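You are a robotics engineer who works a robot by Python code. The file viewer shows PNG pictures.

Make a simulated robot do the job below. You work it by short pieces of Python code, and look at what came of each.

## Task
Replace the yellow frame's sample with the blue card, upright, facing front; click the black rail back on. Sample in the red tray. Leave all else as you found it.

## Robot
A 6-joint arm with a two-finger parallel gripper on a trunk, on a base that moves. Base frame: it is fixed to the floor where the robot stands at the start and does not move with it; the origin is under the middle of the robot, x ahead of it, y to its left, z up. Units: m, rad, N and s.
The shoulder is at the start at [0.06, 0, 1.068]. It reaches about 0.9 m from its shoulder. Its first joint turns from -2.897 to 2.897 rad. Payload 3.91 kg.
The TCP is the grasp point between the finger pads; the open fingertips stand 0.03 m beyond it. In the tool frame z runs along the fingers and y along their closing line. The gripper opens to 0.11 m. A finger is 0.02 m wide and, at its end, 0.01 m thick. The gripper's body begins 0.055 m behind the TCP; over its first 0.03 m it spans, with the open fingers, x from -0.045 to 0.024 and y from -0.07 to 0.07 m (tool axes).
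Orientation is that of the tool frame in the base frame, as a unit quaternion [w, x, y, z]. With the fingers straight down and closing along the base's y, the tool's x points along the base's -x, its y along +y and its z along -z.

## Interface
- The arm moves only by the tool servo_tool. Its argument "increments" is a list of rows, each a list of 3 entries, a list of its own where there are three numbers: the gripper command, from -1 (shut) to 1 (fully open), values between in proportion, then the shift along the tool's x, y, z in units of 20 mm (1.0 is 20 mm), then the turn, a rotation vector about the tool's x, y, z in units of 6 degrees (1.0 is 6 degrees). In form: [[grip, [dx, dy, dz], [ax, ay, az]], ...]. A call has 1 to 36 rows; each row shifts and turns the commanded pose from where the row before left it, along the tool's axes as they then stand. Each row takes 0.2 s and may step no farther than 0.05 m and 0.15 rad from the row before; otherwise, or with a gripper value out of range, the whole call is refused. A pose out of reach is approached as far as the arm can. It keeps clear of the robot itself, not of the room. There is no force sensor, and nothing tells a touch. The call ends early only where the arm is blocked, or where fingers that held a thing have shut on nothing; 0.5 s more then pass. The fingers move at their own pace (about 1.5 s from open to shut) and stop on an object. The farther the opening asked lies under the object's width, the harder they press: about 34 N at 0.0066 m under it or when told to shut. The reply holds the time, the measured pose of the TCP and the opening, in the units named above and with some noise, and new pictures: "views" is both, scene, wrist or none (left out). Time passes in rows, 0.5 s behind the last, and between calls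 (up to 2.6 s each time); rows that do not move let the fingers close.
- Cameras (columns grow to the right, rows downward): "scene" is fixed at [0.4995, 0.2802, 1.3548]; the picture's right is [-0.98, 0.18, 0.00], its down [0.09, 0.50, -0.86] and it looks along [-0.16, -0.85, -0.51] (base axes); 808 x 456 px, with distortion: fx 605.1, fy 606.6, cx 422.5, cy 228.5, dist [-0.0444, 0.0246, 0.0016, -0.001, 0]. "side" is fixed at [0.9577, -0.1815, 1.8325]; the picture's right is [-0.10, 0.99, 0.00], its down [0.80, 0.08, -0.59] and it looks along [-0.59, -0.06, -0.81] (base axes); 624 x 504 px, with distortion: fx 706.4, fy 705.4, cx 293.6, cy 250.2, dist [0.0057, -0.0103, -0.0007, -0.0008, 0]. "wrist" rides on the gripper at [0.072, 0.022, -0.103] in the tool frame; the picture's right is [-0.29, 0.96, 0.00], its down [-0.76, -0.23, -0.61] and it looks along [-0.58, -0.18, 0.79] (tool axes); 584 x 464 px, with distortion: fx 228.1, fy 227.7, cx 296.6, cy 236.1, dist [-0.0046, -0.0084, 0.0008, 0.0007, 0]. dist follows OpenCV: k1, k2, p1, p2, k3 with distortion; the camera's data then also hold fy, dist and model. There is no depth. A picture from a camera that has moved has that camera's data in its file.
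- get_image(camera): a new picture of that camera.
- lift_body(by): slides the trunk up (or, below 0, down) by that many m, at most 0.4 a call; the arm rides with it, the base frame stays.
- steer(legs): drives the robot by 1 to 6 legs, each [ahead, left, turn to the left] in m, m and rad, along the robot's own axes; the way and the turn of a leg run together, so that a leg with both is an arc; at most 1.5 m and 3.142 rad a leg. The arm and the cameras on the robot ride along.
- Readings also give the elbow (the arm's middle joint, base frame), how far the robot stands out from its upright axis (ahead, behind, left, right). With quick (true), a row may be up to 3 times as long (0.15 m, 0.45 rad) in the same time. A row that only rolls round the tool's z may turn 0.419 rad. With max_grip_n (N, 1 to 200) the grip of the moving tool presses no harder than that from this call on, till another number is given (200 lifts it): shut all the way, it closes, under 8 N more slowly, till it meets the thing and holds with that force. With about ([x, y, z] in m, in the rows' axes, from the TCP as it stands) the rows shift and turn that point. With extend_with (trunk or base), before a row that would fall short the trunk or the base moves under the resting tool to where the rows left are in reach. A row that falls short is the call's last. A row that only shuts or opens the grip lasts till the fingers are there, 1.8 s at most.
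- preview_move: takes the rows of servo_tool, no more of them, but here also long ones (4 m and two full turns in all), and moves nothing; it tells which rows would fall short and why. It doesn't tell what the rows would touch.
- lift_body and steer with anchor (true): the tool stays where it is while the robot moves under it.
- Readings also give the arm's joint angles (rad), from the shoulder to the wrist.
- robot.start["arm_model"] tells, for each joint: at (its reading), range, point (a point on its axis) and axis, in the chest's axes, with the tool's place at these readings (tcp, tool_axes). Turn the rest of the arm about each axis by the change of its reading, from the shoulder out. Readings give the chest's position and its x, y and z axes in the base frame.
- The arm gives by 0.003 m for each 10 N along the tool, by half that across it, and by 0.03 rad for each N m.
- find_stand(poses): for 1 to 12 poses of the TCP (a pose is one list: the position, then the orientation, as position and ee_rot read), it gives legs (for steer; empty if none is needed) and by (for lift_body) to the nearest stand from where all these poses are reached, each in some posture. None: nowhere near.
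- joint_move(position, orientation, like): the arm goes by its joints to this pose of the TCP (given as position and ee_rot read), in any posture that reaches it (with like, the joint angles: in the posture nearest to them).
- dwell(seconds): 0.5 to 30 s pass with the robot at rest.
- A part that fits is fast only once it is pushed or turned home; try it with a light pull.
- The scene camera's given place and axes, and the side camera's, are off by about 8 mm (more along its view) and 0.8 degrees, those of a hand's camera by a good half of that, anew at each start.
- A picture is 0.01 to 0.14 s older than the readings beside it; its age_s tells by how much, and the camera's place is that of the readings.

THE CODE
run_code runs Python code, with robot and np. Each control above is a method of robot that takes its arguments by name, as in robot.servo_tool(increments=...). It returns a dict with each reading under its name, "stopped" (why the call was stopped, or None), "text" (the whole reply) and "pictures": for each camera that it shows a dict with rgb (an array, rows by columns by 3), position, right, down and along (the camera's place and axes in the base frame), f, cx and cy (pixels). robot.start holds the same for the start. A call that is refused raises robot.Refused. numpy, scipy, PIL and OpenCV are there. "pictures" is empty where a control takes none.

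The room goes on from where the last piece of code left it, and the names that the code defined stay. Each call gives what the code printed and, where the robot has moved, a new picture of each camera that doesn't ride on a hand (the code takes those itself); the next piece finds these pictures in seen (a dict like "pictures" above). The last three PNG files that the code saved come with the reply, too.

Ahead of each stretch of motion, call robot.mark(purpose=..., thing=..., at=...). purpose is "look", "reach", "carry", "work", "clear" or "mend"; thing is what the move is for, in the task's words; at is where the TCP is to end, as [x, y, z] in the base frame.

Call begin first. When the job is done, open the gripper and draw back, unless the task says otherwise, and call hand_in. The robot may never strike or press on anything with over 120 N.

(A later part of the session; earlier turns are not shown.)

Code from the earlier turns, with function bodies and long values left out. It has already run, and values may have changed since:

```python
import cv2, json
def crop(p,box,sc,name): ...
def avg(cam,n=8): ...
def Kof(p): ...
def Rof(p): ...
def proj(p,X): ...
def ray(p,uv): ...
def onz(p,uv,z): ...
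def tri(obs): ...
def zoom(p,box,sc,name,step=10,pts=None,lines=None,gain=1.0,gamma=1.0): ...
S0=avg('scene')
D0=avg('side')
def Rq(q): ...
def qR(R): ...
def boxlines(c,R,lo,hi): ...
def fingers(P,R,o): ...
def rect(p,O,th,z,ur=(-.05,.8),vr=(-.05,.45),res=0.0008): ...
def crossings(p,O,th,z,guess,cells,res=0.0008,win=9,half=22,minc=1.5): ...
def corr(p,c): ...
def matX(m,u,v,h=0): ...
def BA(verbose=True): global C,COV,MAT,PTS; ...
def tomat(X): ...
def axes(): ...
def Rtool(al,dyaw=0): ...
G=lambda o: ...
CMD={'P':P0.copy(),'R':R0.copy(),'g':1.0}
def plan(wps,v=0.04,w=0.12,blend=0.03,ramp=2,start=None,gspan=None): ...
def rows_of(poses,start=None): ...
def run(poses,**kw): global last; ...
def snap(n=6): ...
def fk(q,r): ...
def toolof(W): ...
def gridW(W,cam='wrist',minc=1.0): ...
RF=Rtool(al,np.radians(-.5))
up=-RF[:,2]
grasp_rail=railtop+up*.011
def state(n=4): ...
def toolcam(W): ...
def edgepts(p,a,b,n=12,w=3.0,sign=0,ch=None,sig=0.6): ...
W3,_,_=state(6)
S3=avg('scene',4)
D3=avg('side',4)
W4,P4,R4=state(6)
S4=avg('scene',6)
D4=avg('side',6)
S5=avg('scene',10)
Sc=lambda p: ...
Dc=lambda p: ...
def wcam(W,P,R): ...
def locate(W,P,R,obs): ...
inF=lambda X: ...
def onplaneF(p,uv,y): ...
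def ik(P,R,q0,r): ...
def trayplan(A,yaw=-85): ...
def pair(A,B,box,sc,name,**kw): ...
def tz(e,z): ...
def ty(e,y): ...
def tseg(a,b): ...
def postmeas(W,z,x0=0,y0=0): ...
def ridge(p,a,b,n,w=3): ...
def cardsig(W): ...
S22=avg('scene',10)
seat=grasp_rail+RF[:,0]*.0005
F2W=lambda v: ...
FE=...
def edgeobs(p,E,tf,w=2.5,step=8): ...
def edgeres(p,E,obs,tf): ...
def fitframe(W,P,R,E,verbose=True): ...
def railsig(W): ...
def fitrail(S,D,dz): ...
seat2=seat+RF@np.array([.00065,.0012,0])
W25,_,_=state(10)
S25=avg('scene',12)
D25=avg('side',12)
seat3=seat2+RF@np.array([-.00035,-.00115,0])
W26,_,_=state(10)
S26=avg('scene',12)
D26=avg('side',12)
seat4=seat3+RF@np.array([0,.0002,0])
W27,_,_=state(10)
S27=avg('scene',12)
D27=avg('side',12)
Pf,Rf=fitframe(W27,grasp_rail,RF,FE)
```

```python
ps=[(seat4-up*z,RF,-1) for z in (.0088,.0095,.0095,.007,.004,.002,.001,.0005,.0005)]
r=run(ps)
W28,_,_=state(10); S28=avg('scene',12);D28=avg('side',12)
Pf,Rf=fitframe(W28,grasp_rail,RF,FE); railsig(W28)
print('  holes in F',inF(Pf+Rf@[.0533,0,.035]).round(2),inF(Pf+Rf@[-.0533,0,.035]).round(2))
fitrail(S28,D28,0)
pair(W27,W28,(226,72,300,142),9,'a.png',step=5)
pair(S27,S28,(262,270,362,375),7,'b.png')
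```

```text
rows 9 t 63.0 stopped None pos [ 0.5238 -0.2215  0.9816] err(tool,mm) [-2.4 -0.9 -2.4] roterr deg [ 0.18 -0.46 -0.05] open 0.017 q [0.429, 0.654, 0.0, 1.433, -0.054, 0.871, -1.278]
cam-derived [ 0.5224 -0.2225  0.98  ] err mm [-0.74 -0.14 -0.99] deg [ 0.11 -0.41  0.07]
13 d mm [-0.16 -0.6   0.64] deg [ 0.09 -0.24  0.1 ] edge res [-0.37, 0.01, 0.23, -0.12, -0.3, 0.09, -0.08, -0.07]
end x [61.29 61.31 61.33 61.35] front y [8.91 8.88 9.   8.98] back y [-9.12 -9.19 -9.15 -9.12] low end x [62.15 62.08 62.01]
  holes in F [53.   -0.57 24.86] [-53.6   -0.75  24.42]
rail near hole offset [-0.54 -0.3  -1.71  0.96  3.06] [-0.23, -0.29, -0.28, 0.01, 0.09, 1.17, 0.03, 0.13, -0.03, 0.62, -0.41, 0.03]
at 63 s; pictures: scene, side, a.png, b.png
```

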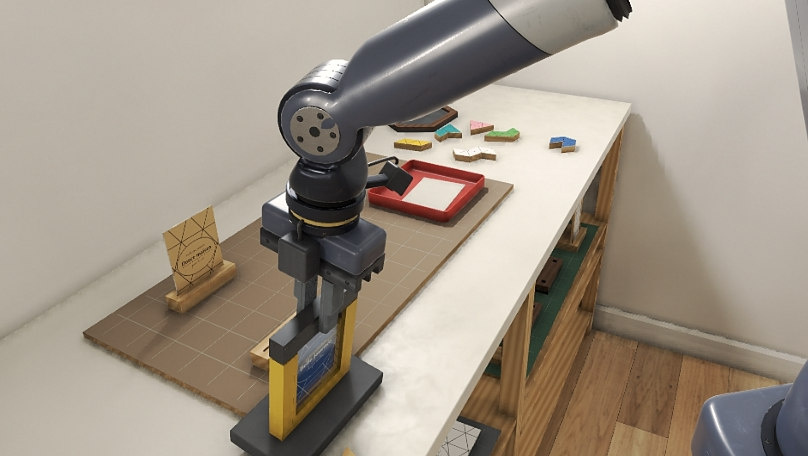

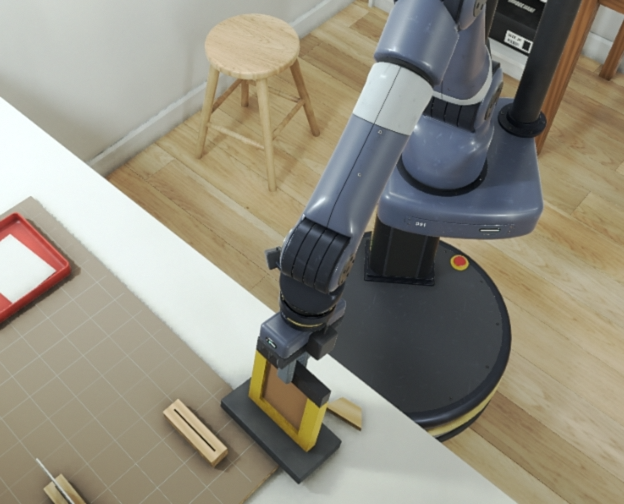

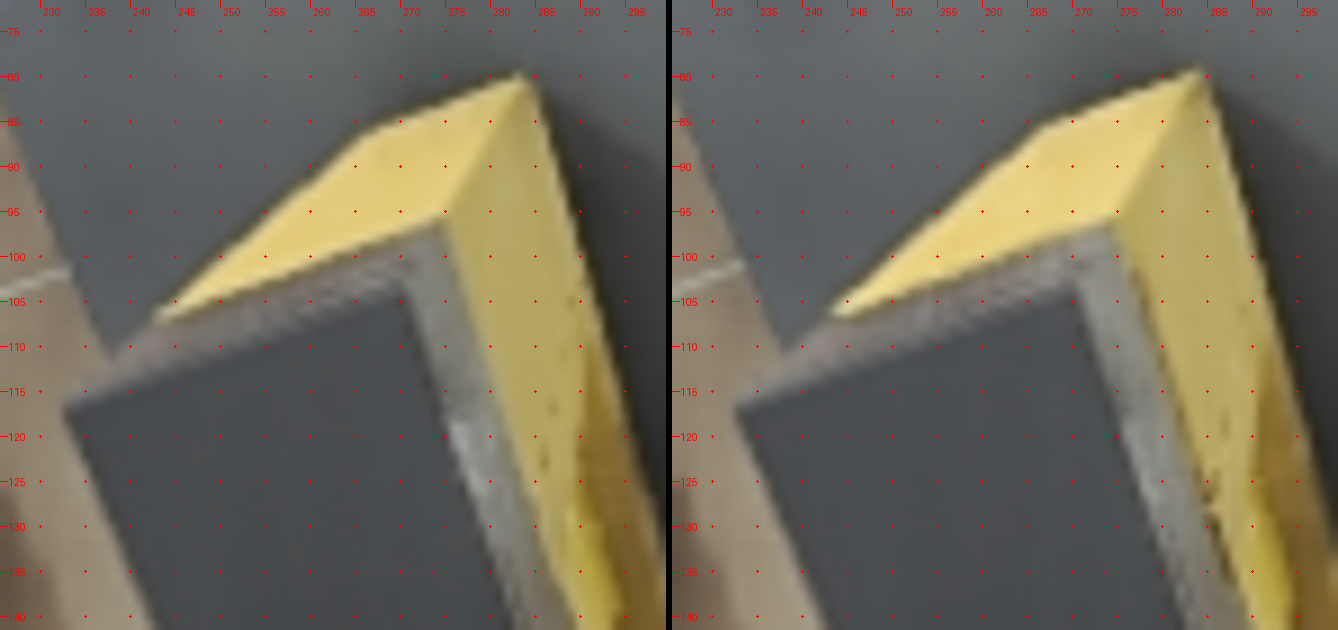

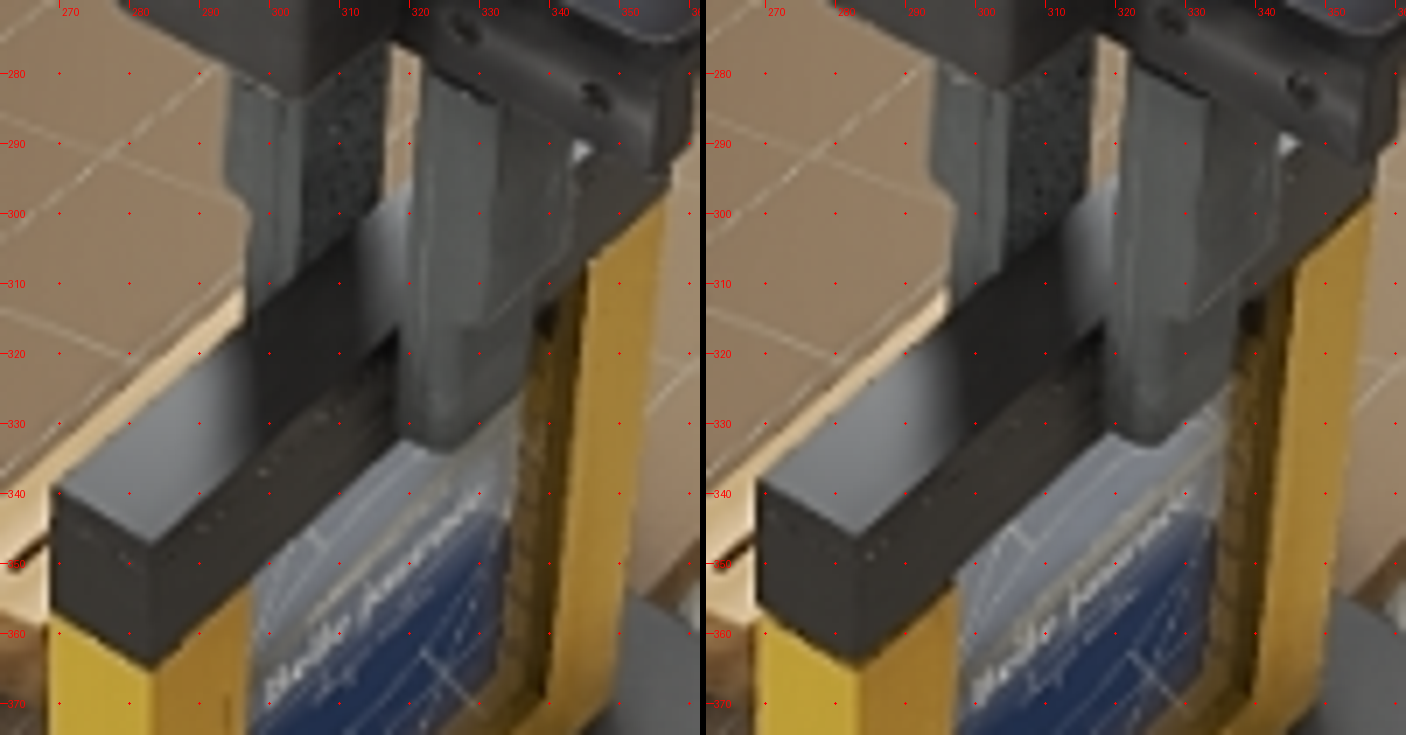

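```python
def shift(A,B,box):
    x0,y0,x1,y1=box; a=cv2.cvtColor(A['rgb'],cv2.COLOR_RGB2GRAY).astype(np.float32); b=cv2.cvtColor(B['rgb'],cv2.COLOR_RGB2GRAY).astype(np.float32)
    Wm=np.array([[1,0,x0],[0,1,y0]],np.float32); cc,Wm=cv2.findTransformECC(a[y0:y1,x0:x1],b,Wm,cv2.MOTION_TRANSLATION,(3,100,1e-6),None,3); return (Wm[:,2]-[x0,y0]).round(2),round(cc,3)
for n,S in (('5',S5),('22',S22),('27',S27),('28',S28)): print(n,shift(S0,S,(262,415,300,448)),shift(S0,S,(362,362,392,392)))
robot.mark(purpose='mend',thing='black rail',at=[float(a) for a in seat4+up*.012])
r=run([(CMD['P'],RF,-1)]*2+plan([(seat4+up*.005,RF,-1)],v=.003,ramp=1),max_grip_n=1)
W29,_,_=state(10); S29=avg('scene',12);D29=avg('side',12)
Pf,Rf=fitframe(W29,CMD['P'],RF,FE); railsig(W29)
print('  holes in F',inF(Pf+Rf@[.0533,0,.035]).round(2),inF(Pf+Rf@[-.0533,0,.035]).round(2))
pair(W28,W29,(222,72,332,222),6,'a.png',step=10)
pair(S28,S29,(262,270,362,375),7,'b.png')
```

```text
5 (array([-0.05,  0.04]), 0.999) (array([ 0.02, -0.37]), 0.983)
22 (array([0.1 , 0.15]), 0.998) (array([ 0.05, -0.39]), 0.983)
27 (array([0.3 , 0.16]), 0.997) (array([ 0.05, -0.02]), 1.0)
28 (array([0.33, 0.21]), 0.997) (array([0.04, 0.05]), 1.0)
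rows 5 t 64.4 stopped None pos [ 0.522  -0.2209  0.9874] err(tool,mm) [-1.7 -0.2 -3. ] roterr deg [ 0.08 -0.26 -0.07] open 0.0178 q [0.429, 0.644, 0.0, 1.431, -0.056, 0.885, -1.278]
cam-derived [ 0.5204 -0.2213  0.9856] err mm [-0.37  1.07 -1.39] deg [ 0.01 -0.23 -0.06]
13 d mm [-0.83 -0.59  0.27] deg [-0.02 -0.14  0.06] edge res [-0.31, 0.02, 0.24, -0.13, -0.27, 0.06, -0.11, 0.01]
end x [61.29 61.31 61.33 61.35] front y [8.91 8.88 8.95 8.93] back y [-9.12 -9.19 -9.15 -9.17] low end x [62.15 62.08 62.01]
  holes in F [53.19 -0.27 19.4 ] [-53.41  -0.39  19.14]
at 64 s; pictures: scene, side, a.png, b.png
```

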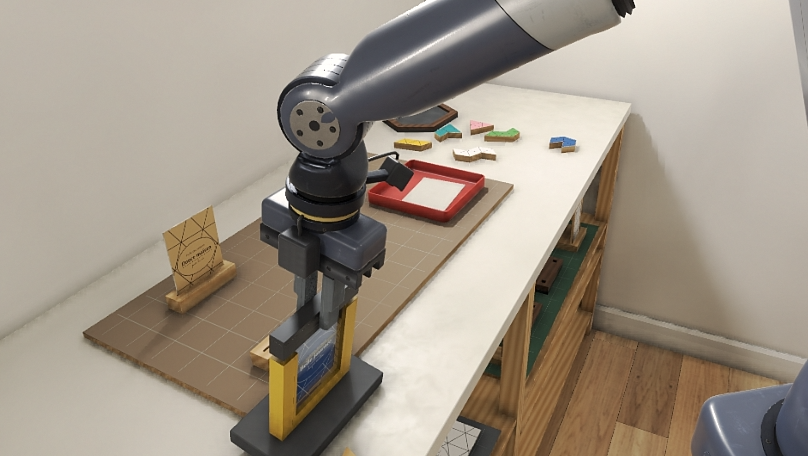

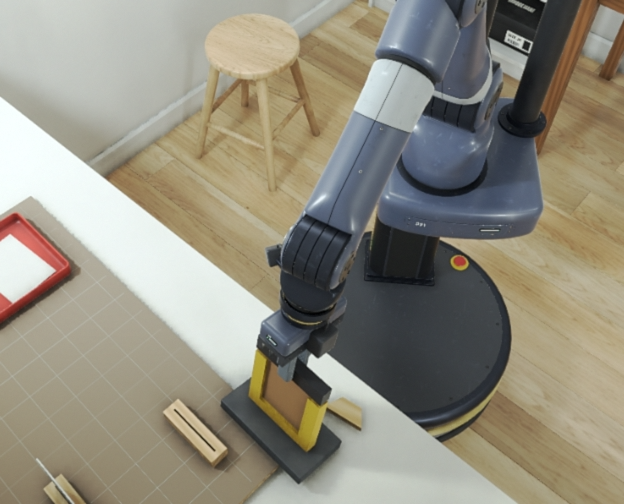

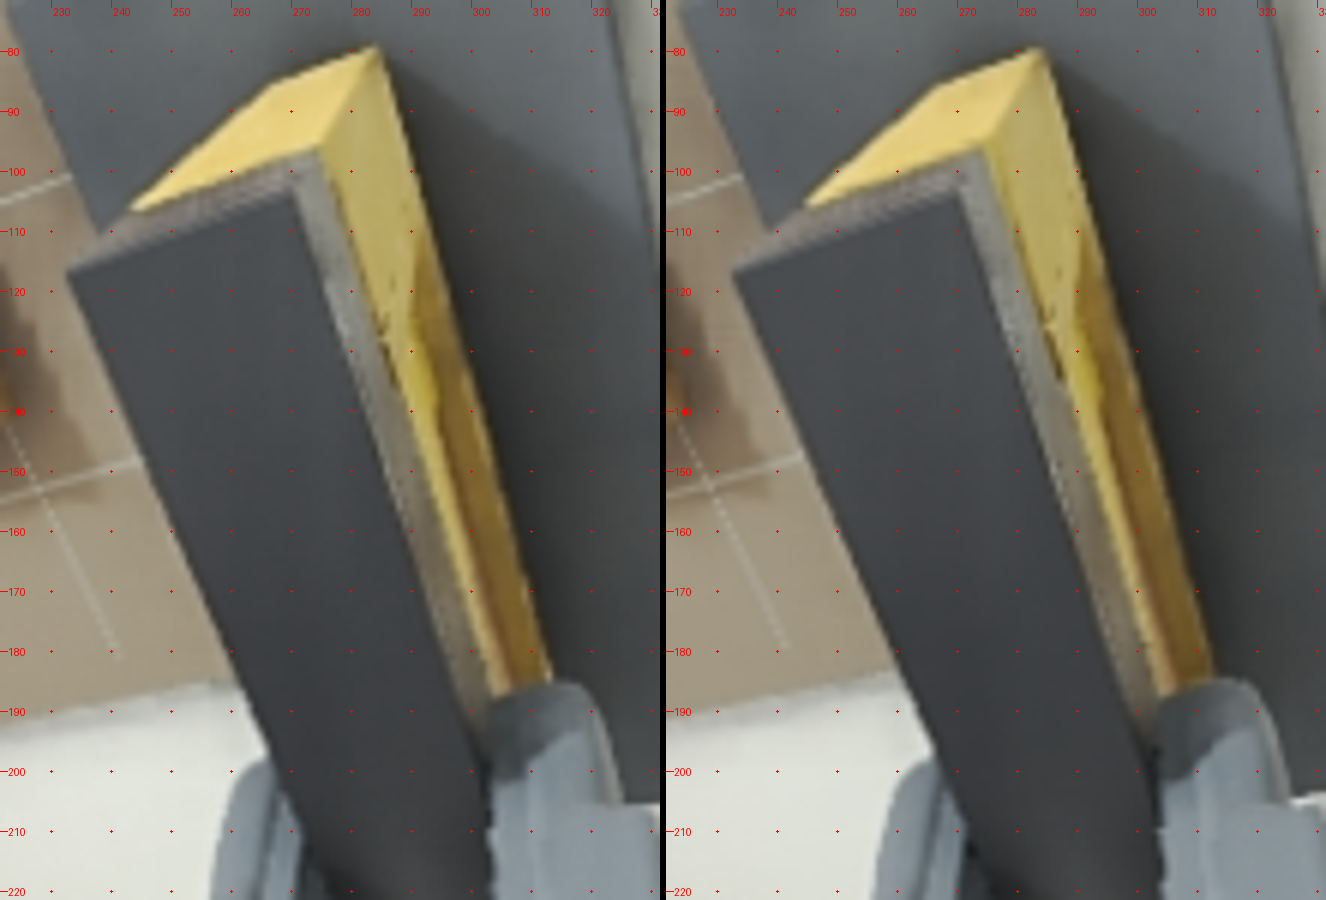

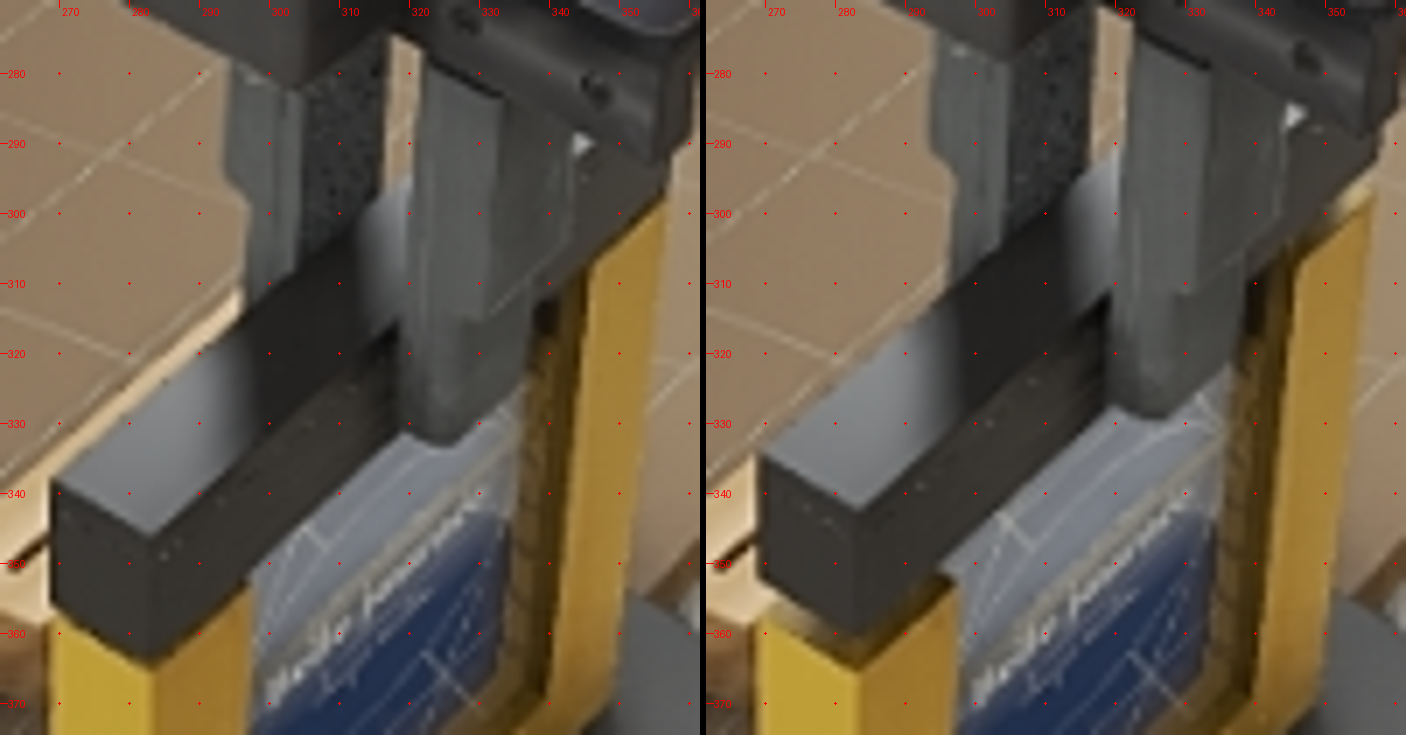

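```python
r=run(plan([(seat4+up*.019,RF,-1)],v=.006,ramp=1)+plan([(seat4+up*.0075,RF,-1)],v=.004,ramp=1,start={'P':seat4+up*.019,'R':RF,'g':-1}),max_grip_n=200)
W30,_,_=state(10); S30=avg('scene',12);D30=avg('side',12)
Pf,Rf=fitframe(W30,CMD['P'],RF,FE); railsig(W30)
print('  holes in F',inF(Pf+Rf@[.0533,0,.035]).round(2),inF(Pf+Rf@[-.0533,0,.035]).round(2))
fitrail(S30,D30,-10)
pair(W26,W30,(226,72,300,142),9,'a.png',step=5)
pair(S26,S30,(262,270,362,375),7,'b.png')
```

```text
rows 8 t 66.2 stopped None pos [ 0.5228 -0.2189  0.9892] err(tool,mm) [-3.8  0.1 -2.3] roterr deg [ 0.03 -0.16 -0.08] open 0.0173 q [0.428, 0.641, 0.0, 1.429, -0.056, 0.892, -1.276]
cam-derived [ 0.5222 -0.2195  0.9873] err mm [-2.97  0.52 -0.47] deg [-0.02 -0.28 -0.01]
13 d mm [-1.37 -0.61  0.06] deg [-0.08 -0.09  0.05] edge res [-0.31, 0.02, 0.26, -0.14, -0.27, 0.07, -0.14, 0.02]
end x [61.29 61.31 61.33 61.35] front y [8.91 8.88 8.95 8.93] back y [-9.17 -9.19 -9.15 -9.12] low end x [62.15 62.08 60.25]
  holes in F [52.67 -0.26 16.65] [-53.93  -0.36  16.48]
rail near hole offset [-0.99 -0.28 -9.75  1.05  0.47] [-0.47, -0.22, 0.07, -1.18, -0.0, 0.47, -0.09, -0.03, -0.11, 0.59, -0.18, 0.01]
at 66 s; pictures: scene, side, a.png, b.png
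```

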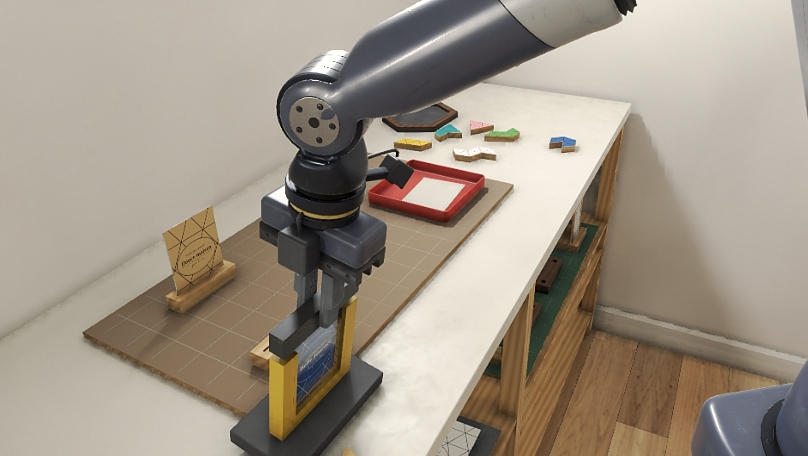

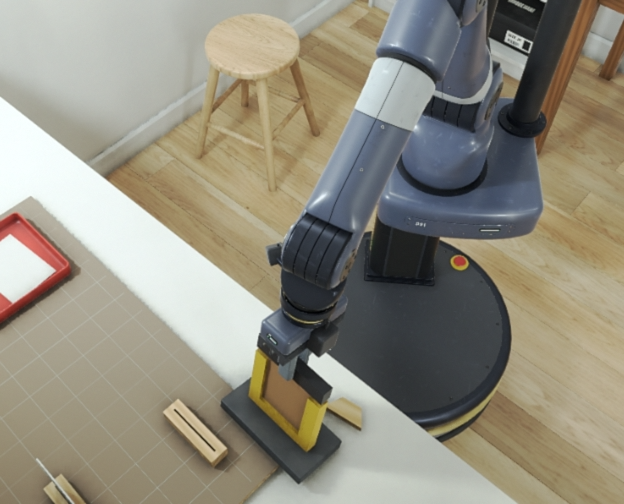

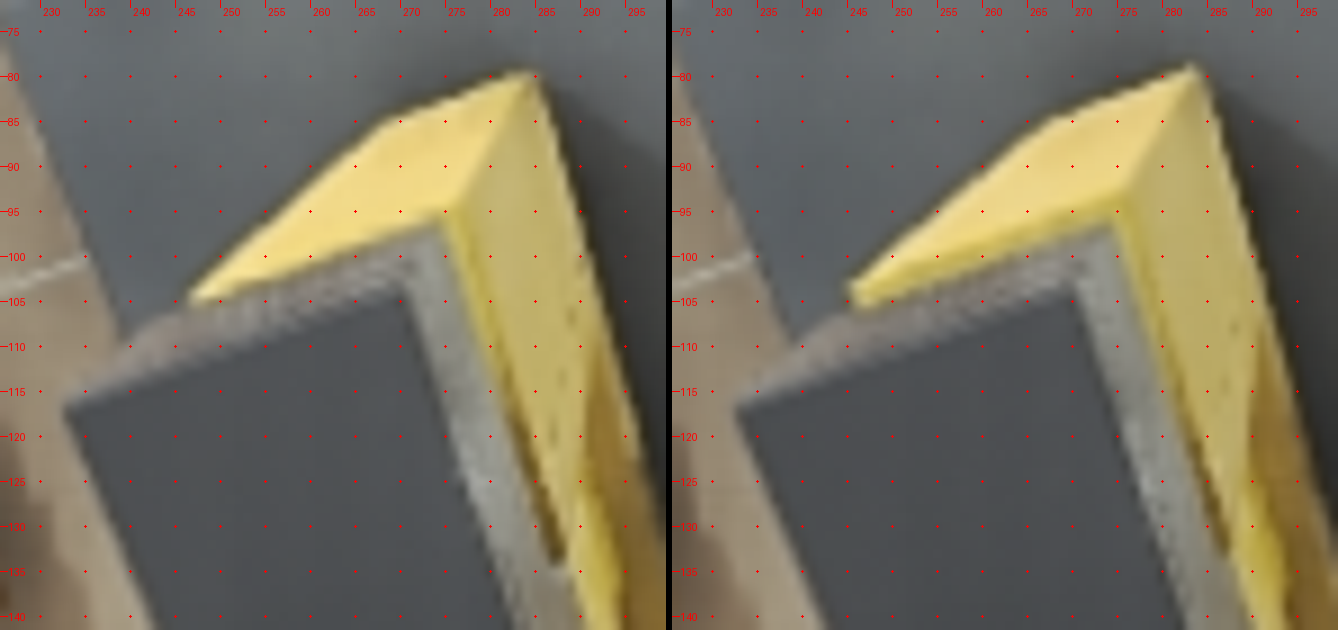

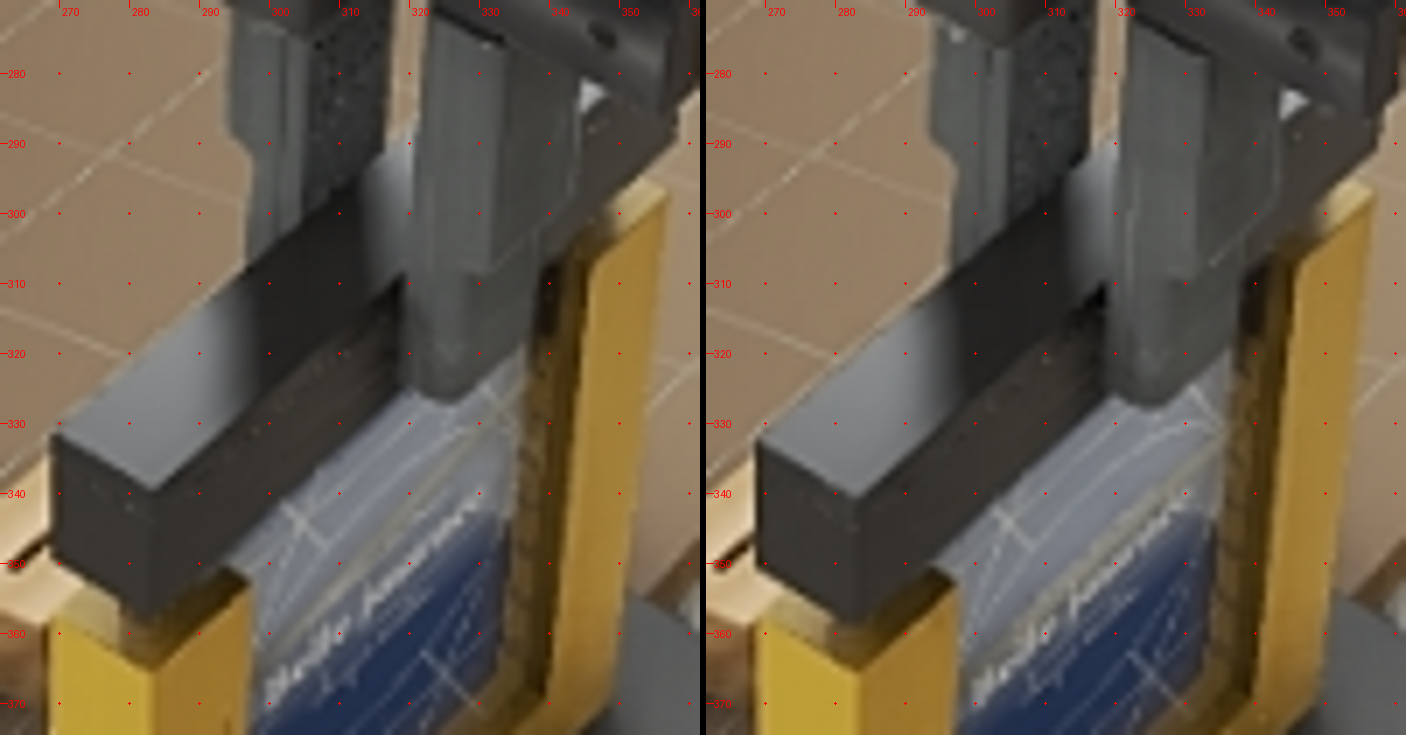

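```python
seat5=seat4+RF@np.array([.0006,.00015,0])
robot.mark(purpose='work',thing='black rail',at=[float(a) for a in seat5-up*.002])
r=run(plan([(seat5+up*.0058,RF,-1,.002),(seat5-up*.0125,RF,-1,.003)],ramp=1))
W31,_,_=state(10); S31=avg('scene',12);D31=avg('side',12)
Pf,Rf=fitframe(W31,grasp_rail,RF,FE); railsig(W31)
print('  holes in F',inF(Pf+Rf@[.0533,0,.035]).round(2),inF(Pf+Rf@[-.0533,0,.035]).round(2))
fitrail(S31,D31,0)
pair(W27,W31,(226,72,300,142),9,'a.png',step=5)
pair(S27,S31,(262,270,362,375),7,'b.png')
```

```text
rows 9 t 68.1 stopped None pos [ 0.5229 -0.2223  0.9803] err(tool,mm) [ -1.8  -0.6 -13.2] roterr deg [ 0.08 -0.26 -0.07] open 0.0173 q [0.431, 0.663, 0.0, 1.428, -0.054, 0.869, -1.281]
cam-derived [ 0.5236 -0.2228  0.9791] err mm [ -1.9   -1.22 -11.9 ] deg [ 0.15 -0.25 -0.04]
13 d mm [ 0.02 -0.49  2.04] deg [ 0.04 -0.2   0.02] edge res [-0.26, 0.01, 0.19, -0.1, -0.27, 0.04, -0.08, 0.02]
end x [61.29 61.31 61.33 61.35] front y [8.91 8.88 8.95 8.93] back y [-9.17 -9.19 -9.2  -9.17] low end x [62.15 62.08 62.01]
  holes in F [53.2  -0.5  26.22] [-53.4   -0.54  25.86]
rail near hole offset [-0.28  0.03  0.02  0.76  0.14] [-0.3, -0.37, -0.27, 0.02, 0.05, 0.46, -0.57, 0.04, -0.08, 0.68, -0.5, 0.11]
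at 68 s; pictures: scene, side, a.png, b.png
```

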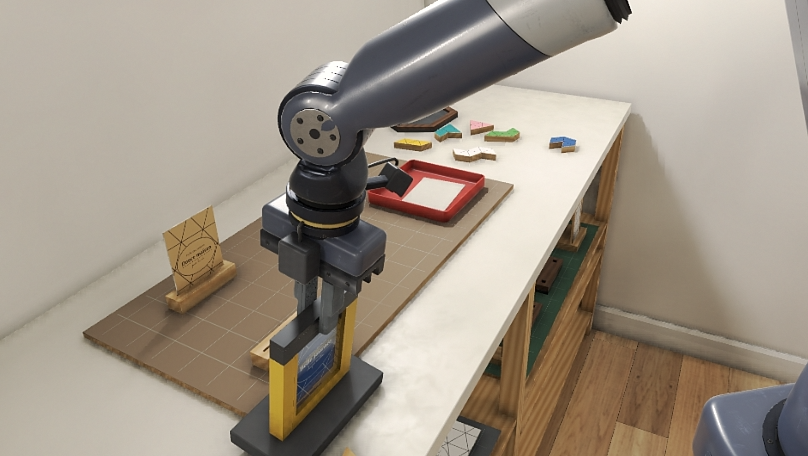

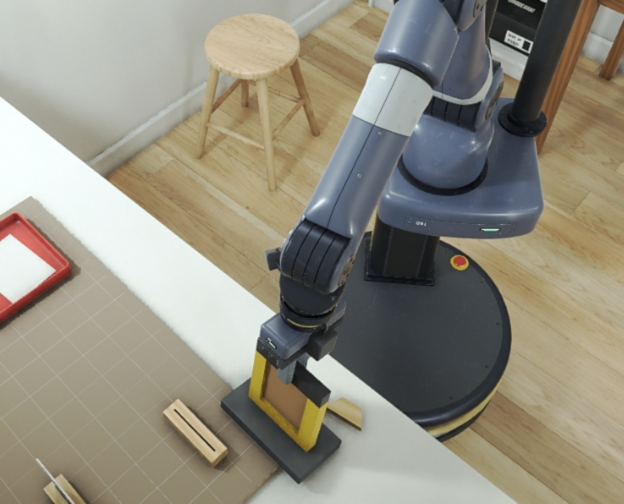

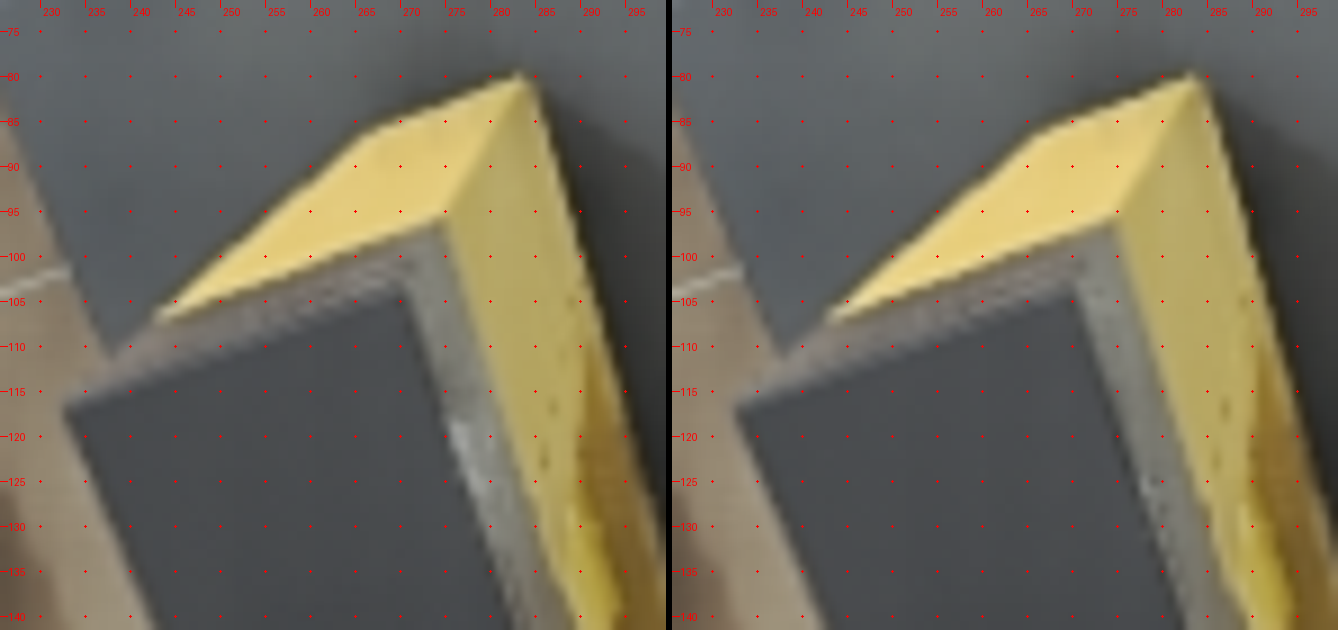

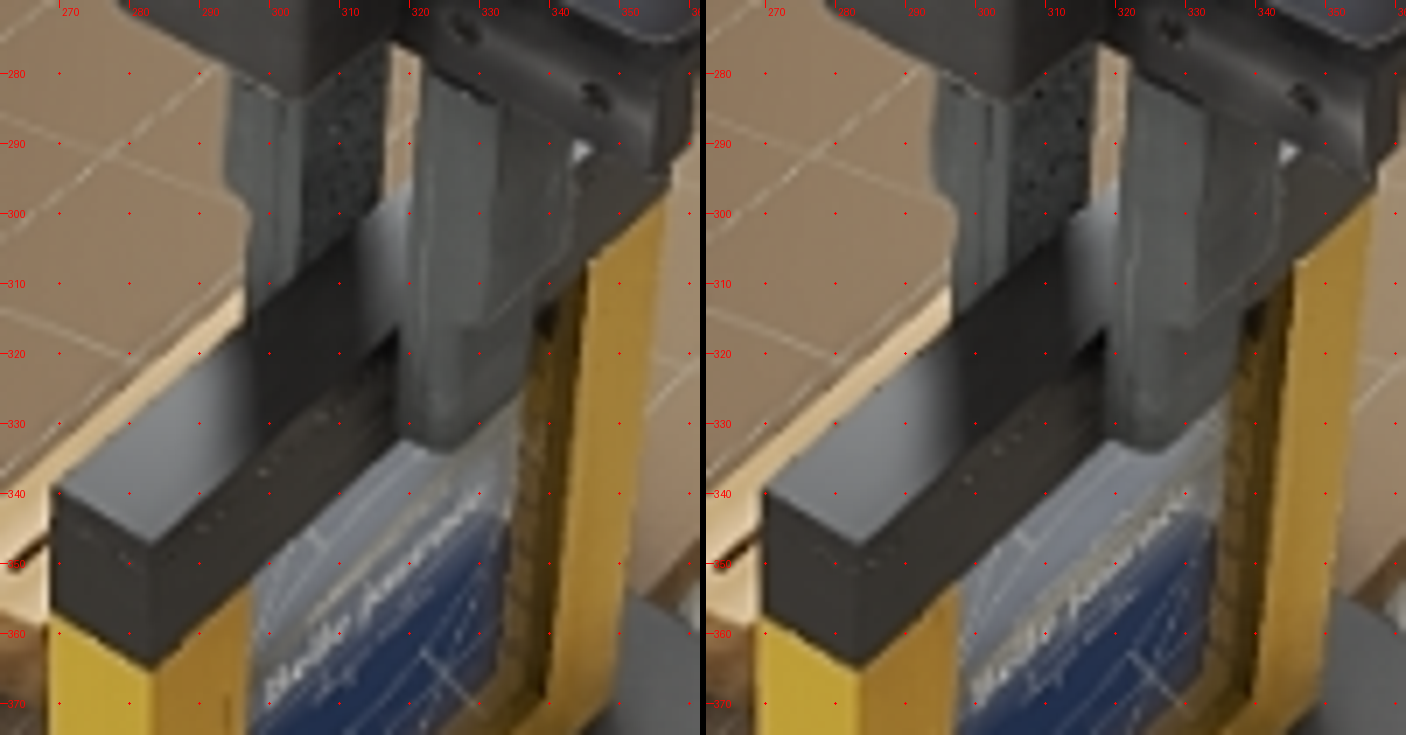

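```python
r=run([(seat5-up*z,RF,-1) for z in (.010,.007,.0045,.003)])
r=run([(CMD['P'],RF,-1)]*2+plan([(seat5+up*.002,RF,-1)],v=.0017,ramp=1),max_grip_n=1)
W32,_,_=state(10); S32=avg('scene',12);D32=avg('side',12)
Pf,Rf=fitframe(W32,CMD['P'],RF,FE); railsig(W32)
print('  tool pts in F',inF(Pf+Rf@[.0533,0,.035]).round(2),inF(Pf+Rf@[-.0533,0,.035]).round(2))
fitrail(S32,D32,0)
pair(W31,W32,(226,72,300,142),9,'a.png',step=5)
pair(S31,S32,(262,270,362,375),7,'b.png')
```

```text
rows 4 t 69.1 stopped None pos [ 0.5229 -0.2224  0.9803] err(tool,mm) [-1.8 -0.7 -3.7] roterr deg [ 0.07 -0.25 -0.02] open 0.0173 q [0.431, 0.658, 0.0, 1.431, -0.054, 0.871, -1.281]
rows 6 t 70.9 stopped None pos [ 0.5225 -0.2226  0.9836] err(tool,mm) [-1.3 -1.1 -2. ] roterr deg [-0.29 -0.29  0.08] open 0.0181 q [0.431, 0.653, 0.0, 1.429, -0.052, 0.883, -1.283]
cam-derived [ 0.5218 -0.2227  0.9809] err mm [-0.82 -0.1   0.65] deg [-0.25 -0.24 -0.02]
13 d mm [-0.79 -1.34  1.37] deg [-0.27 -0.11  0.04] edge res [-0.11, -0.02, 0.15, -0.13, -0.4, 0.03, -0.06, -0.0]
end x [61.29 61.31 61.33 61.35] front y [9.22 9.26 9.2  9.29] back y [-8.41 -8.44 -8.37 -8.3 ] low end x [62.15 62.08 62.01]
  tool pts in F [53.85 -0.73 23.47] [-52.75  -0.81  23.26]
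rail near hole offset [-0.25 -0.26  0.03  0.54  0.35] [-0.16, -0.46, -0.22, 0.07, -0.04, 0.32, -0.07, 0.09, -0.1, 0.63, -0.4, 0.15]
at 71 s; pictures: scene, side, a.png, b.png
```

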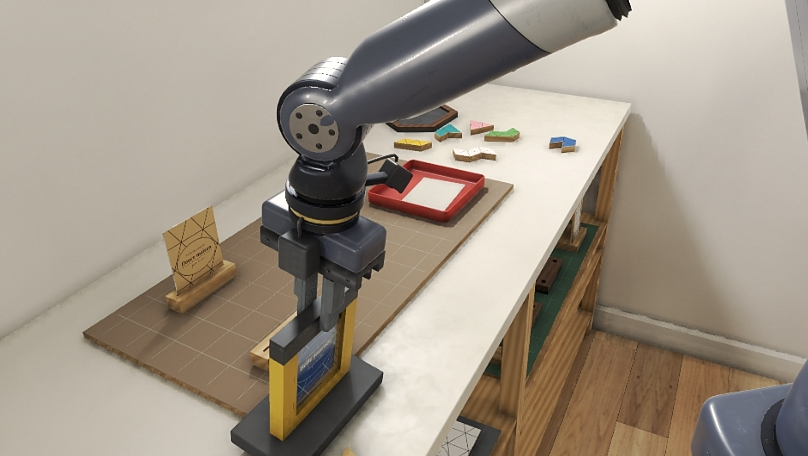

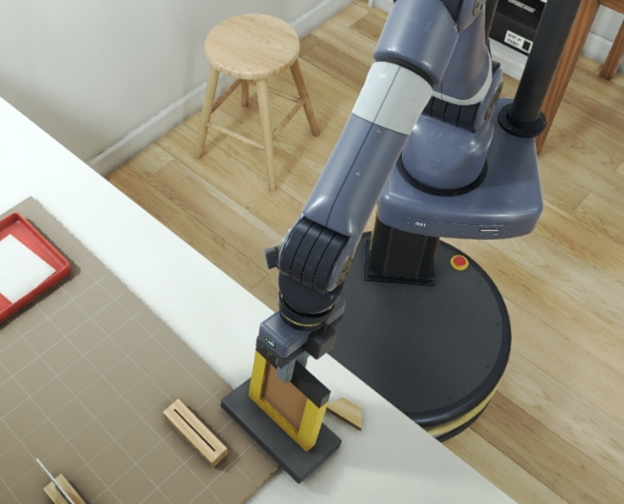

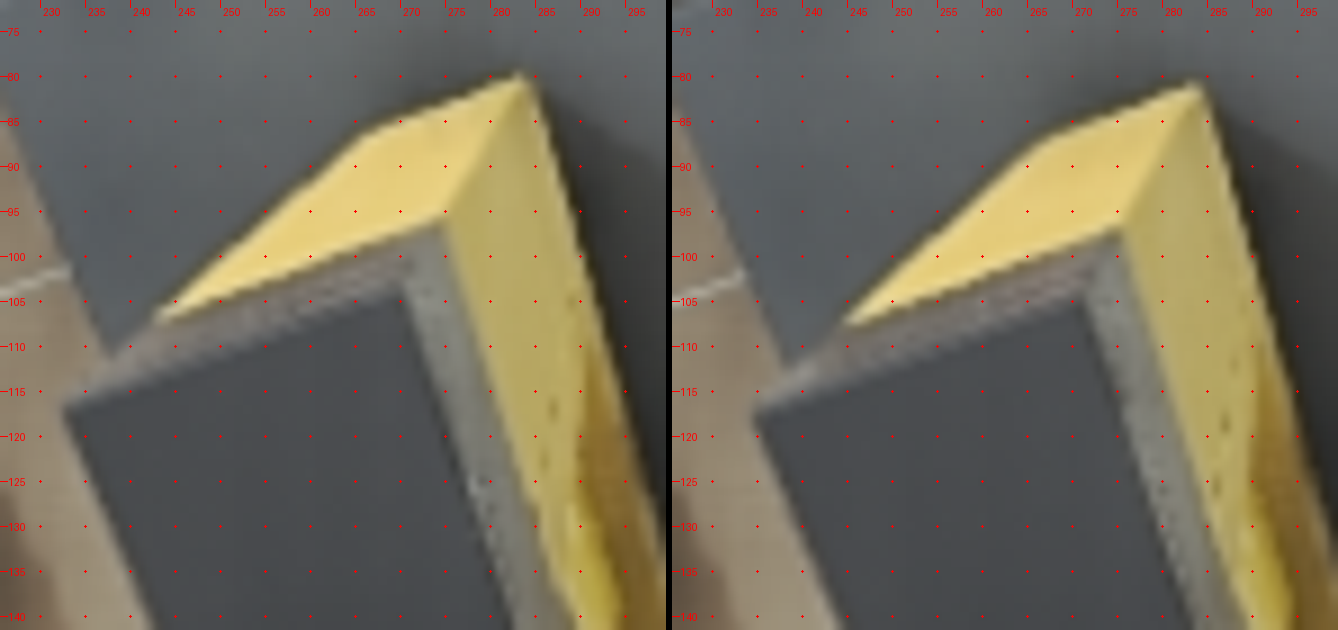

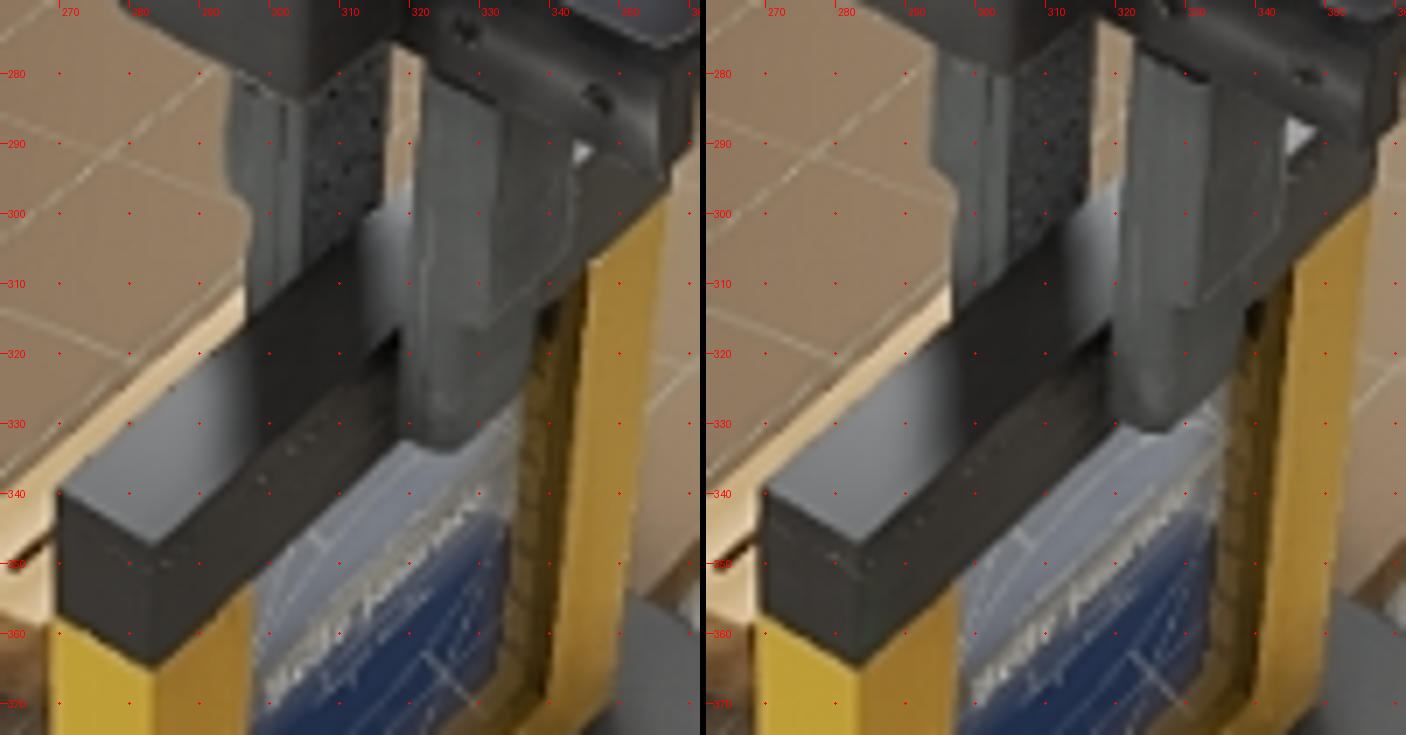

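```python
end=seat5+up*.13+RF[:,1]*.035
robot.mark(purpose='clear',thing='black rail',at=[float(a) for a in end])
r=run([(CMD['P'],RF,G(.04))])
assert r['opening']>.03
r=run(plan([(seat5+up*.05,RF,G(.075),.02),(end,RF,1.0,.03)],ramp=2),max_grip_n=200)
W33,_,_=state(8); S33=avg('scene',12);D33=avg('side',12)
fitrail(S33,D33,0); fitrail(S0,D0,0)
pair(S0,S33,(220,235,400,456),4,'a.png',step=0)
pair(D0,D33,(0,190,380,504),2,'b.png',step=0)
pair(S0,S33,(350,90,600,240),3,'c.png',step=0)
```

```text
rows 1 t 71.5 stopped None pos [ 0.5206 -0.2213  0.9839] err(tool,mm) [-1.1  1.1 -2.7] roterr deg [-0.04 -0.56  0.01] open 0.0398 q [0.433, 0.649, 0.0, 1.435, -0.051, 0.873, -1.285]
rows 8 t 73.5 stopped None pos [ 0.4759 -0.1849  1.1021] err(tool,mm) [-0.8  0.8 -1.5] roterr deg [ 0.12 -0.35  0.09] open 0.1098 q [0.394, 0.36, 0.0, 1.468, -0.054, 1.131, -1.258]
cam-derived [ 0.4757 -0.1847  1.1022] err mm [-0.77  1.02 -1.7 ] deg [ 0.18 -0.29  0.02]
rail near hole offset [-0.25  0.63  0.03  0.36  0.24] [-0.18, -0.4, -0.19, 0.1, -0.05, 0.29, -0.08, 0.09, -0.1, 0.73, -0.39, 0.09]
rail near hole offset [-0.38 -0.22  0.01  0.96  0.37] [-0.29, -0.42, -0.09, 0.0, -0.01, 0.4, -0.05, 0.04, -0.08, 0.72, -0.35, 0.07]
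at 74 s; pictures: scene, side, a.png, b.png, c.png
```

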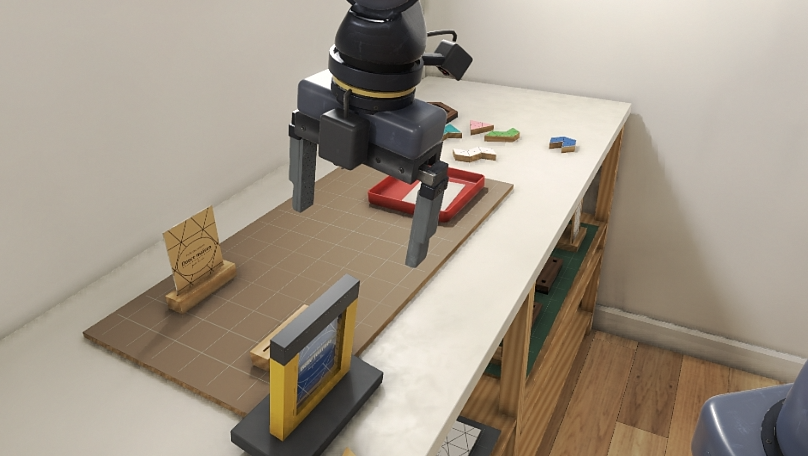

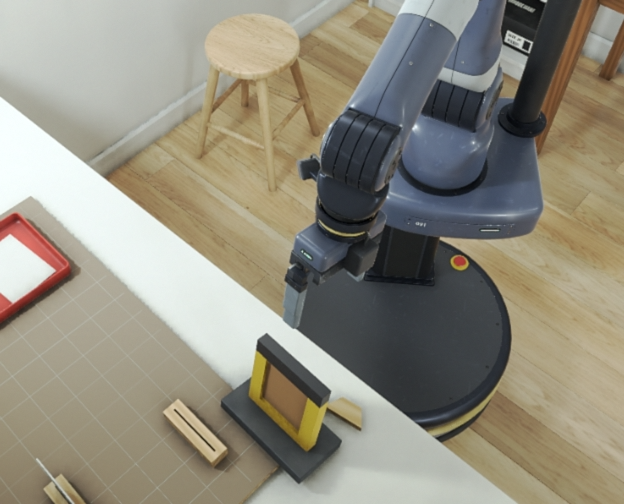

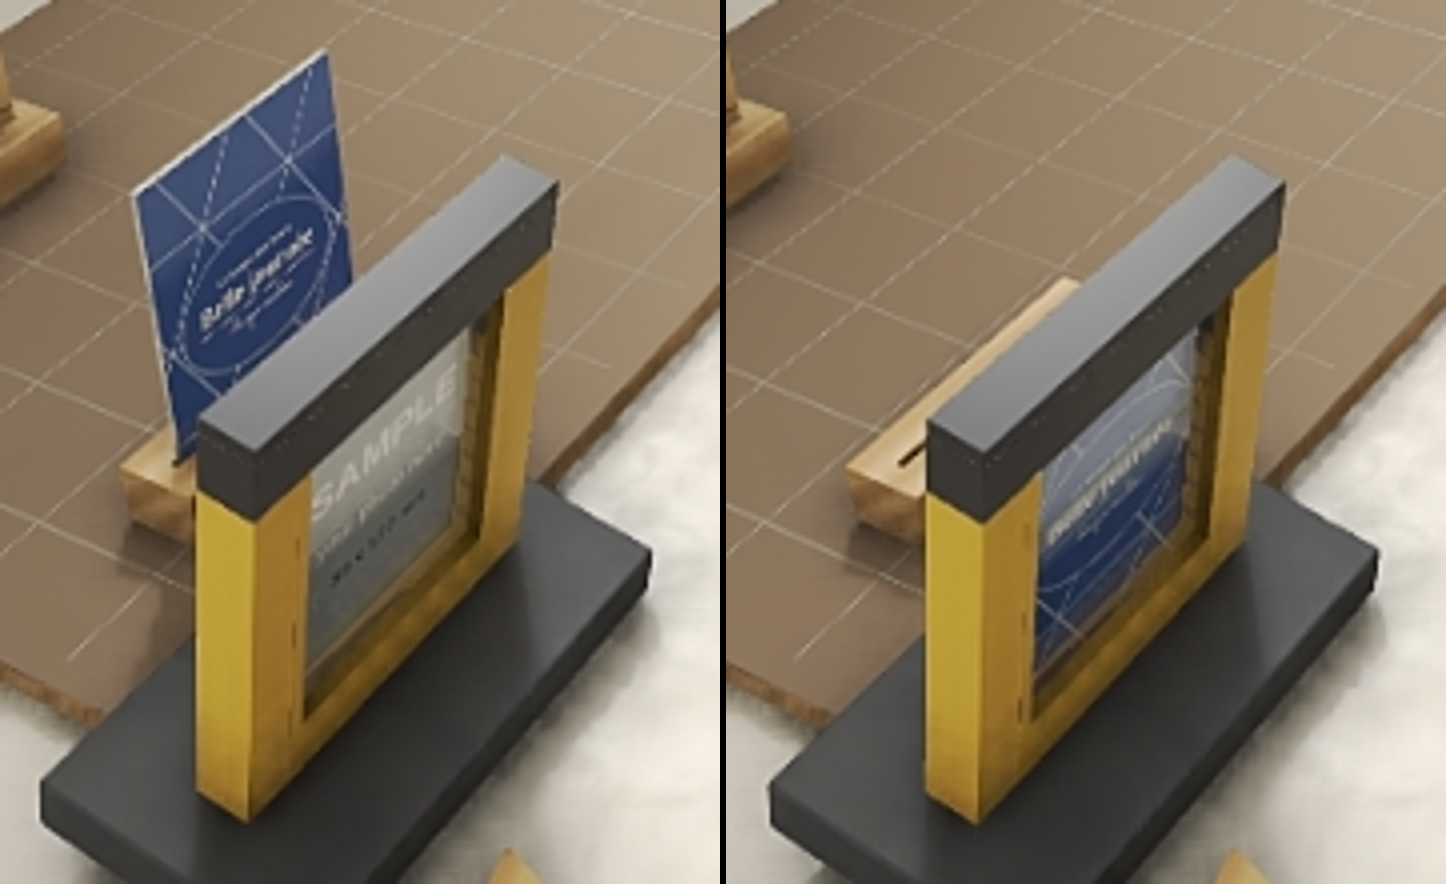

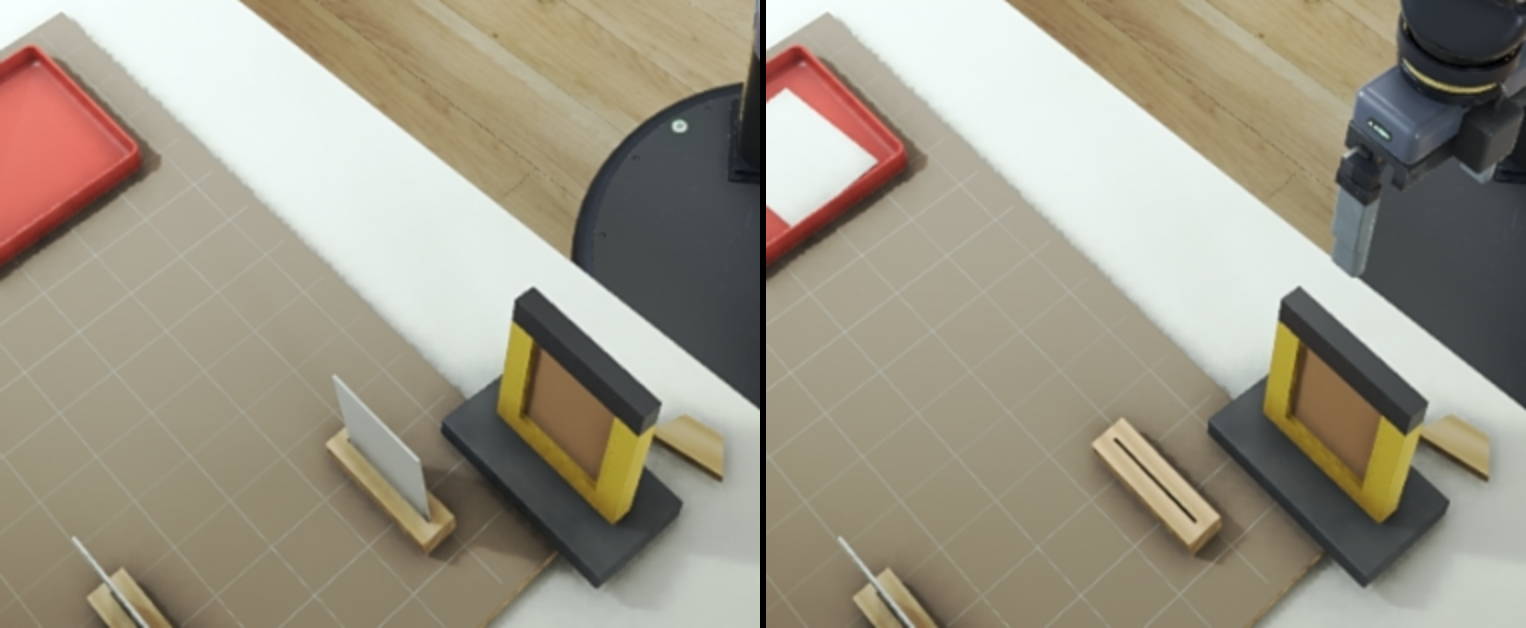

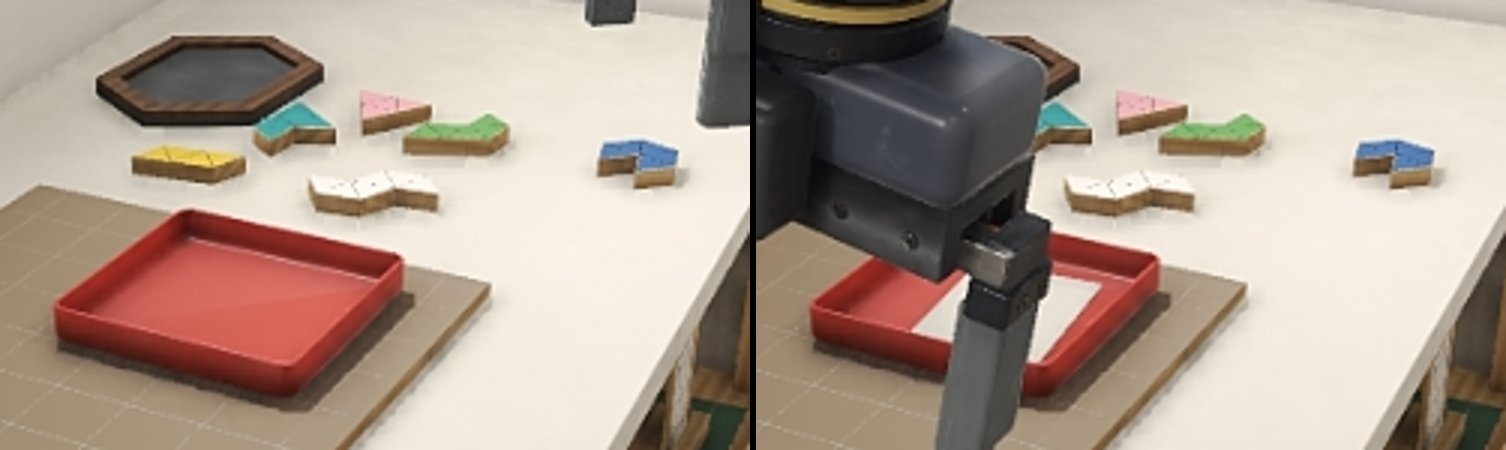

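Request:
hand_in()

```text
Handed in.
```

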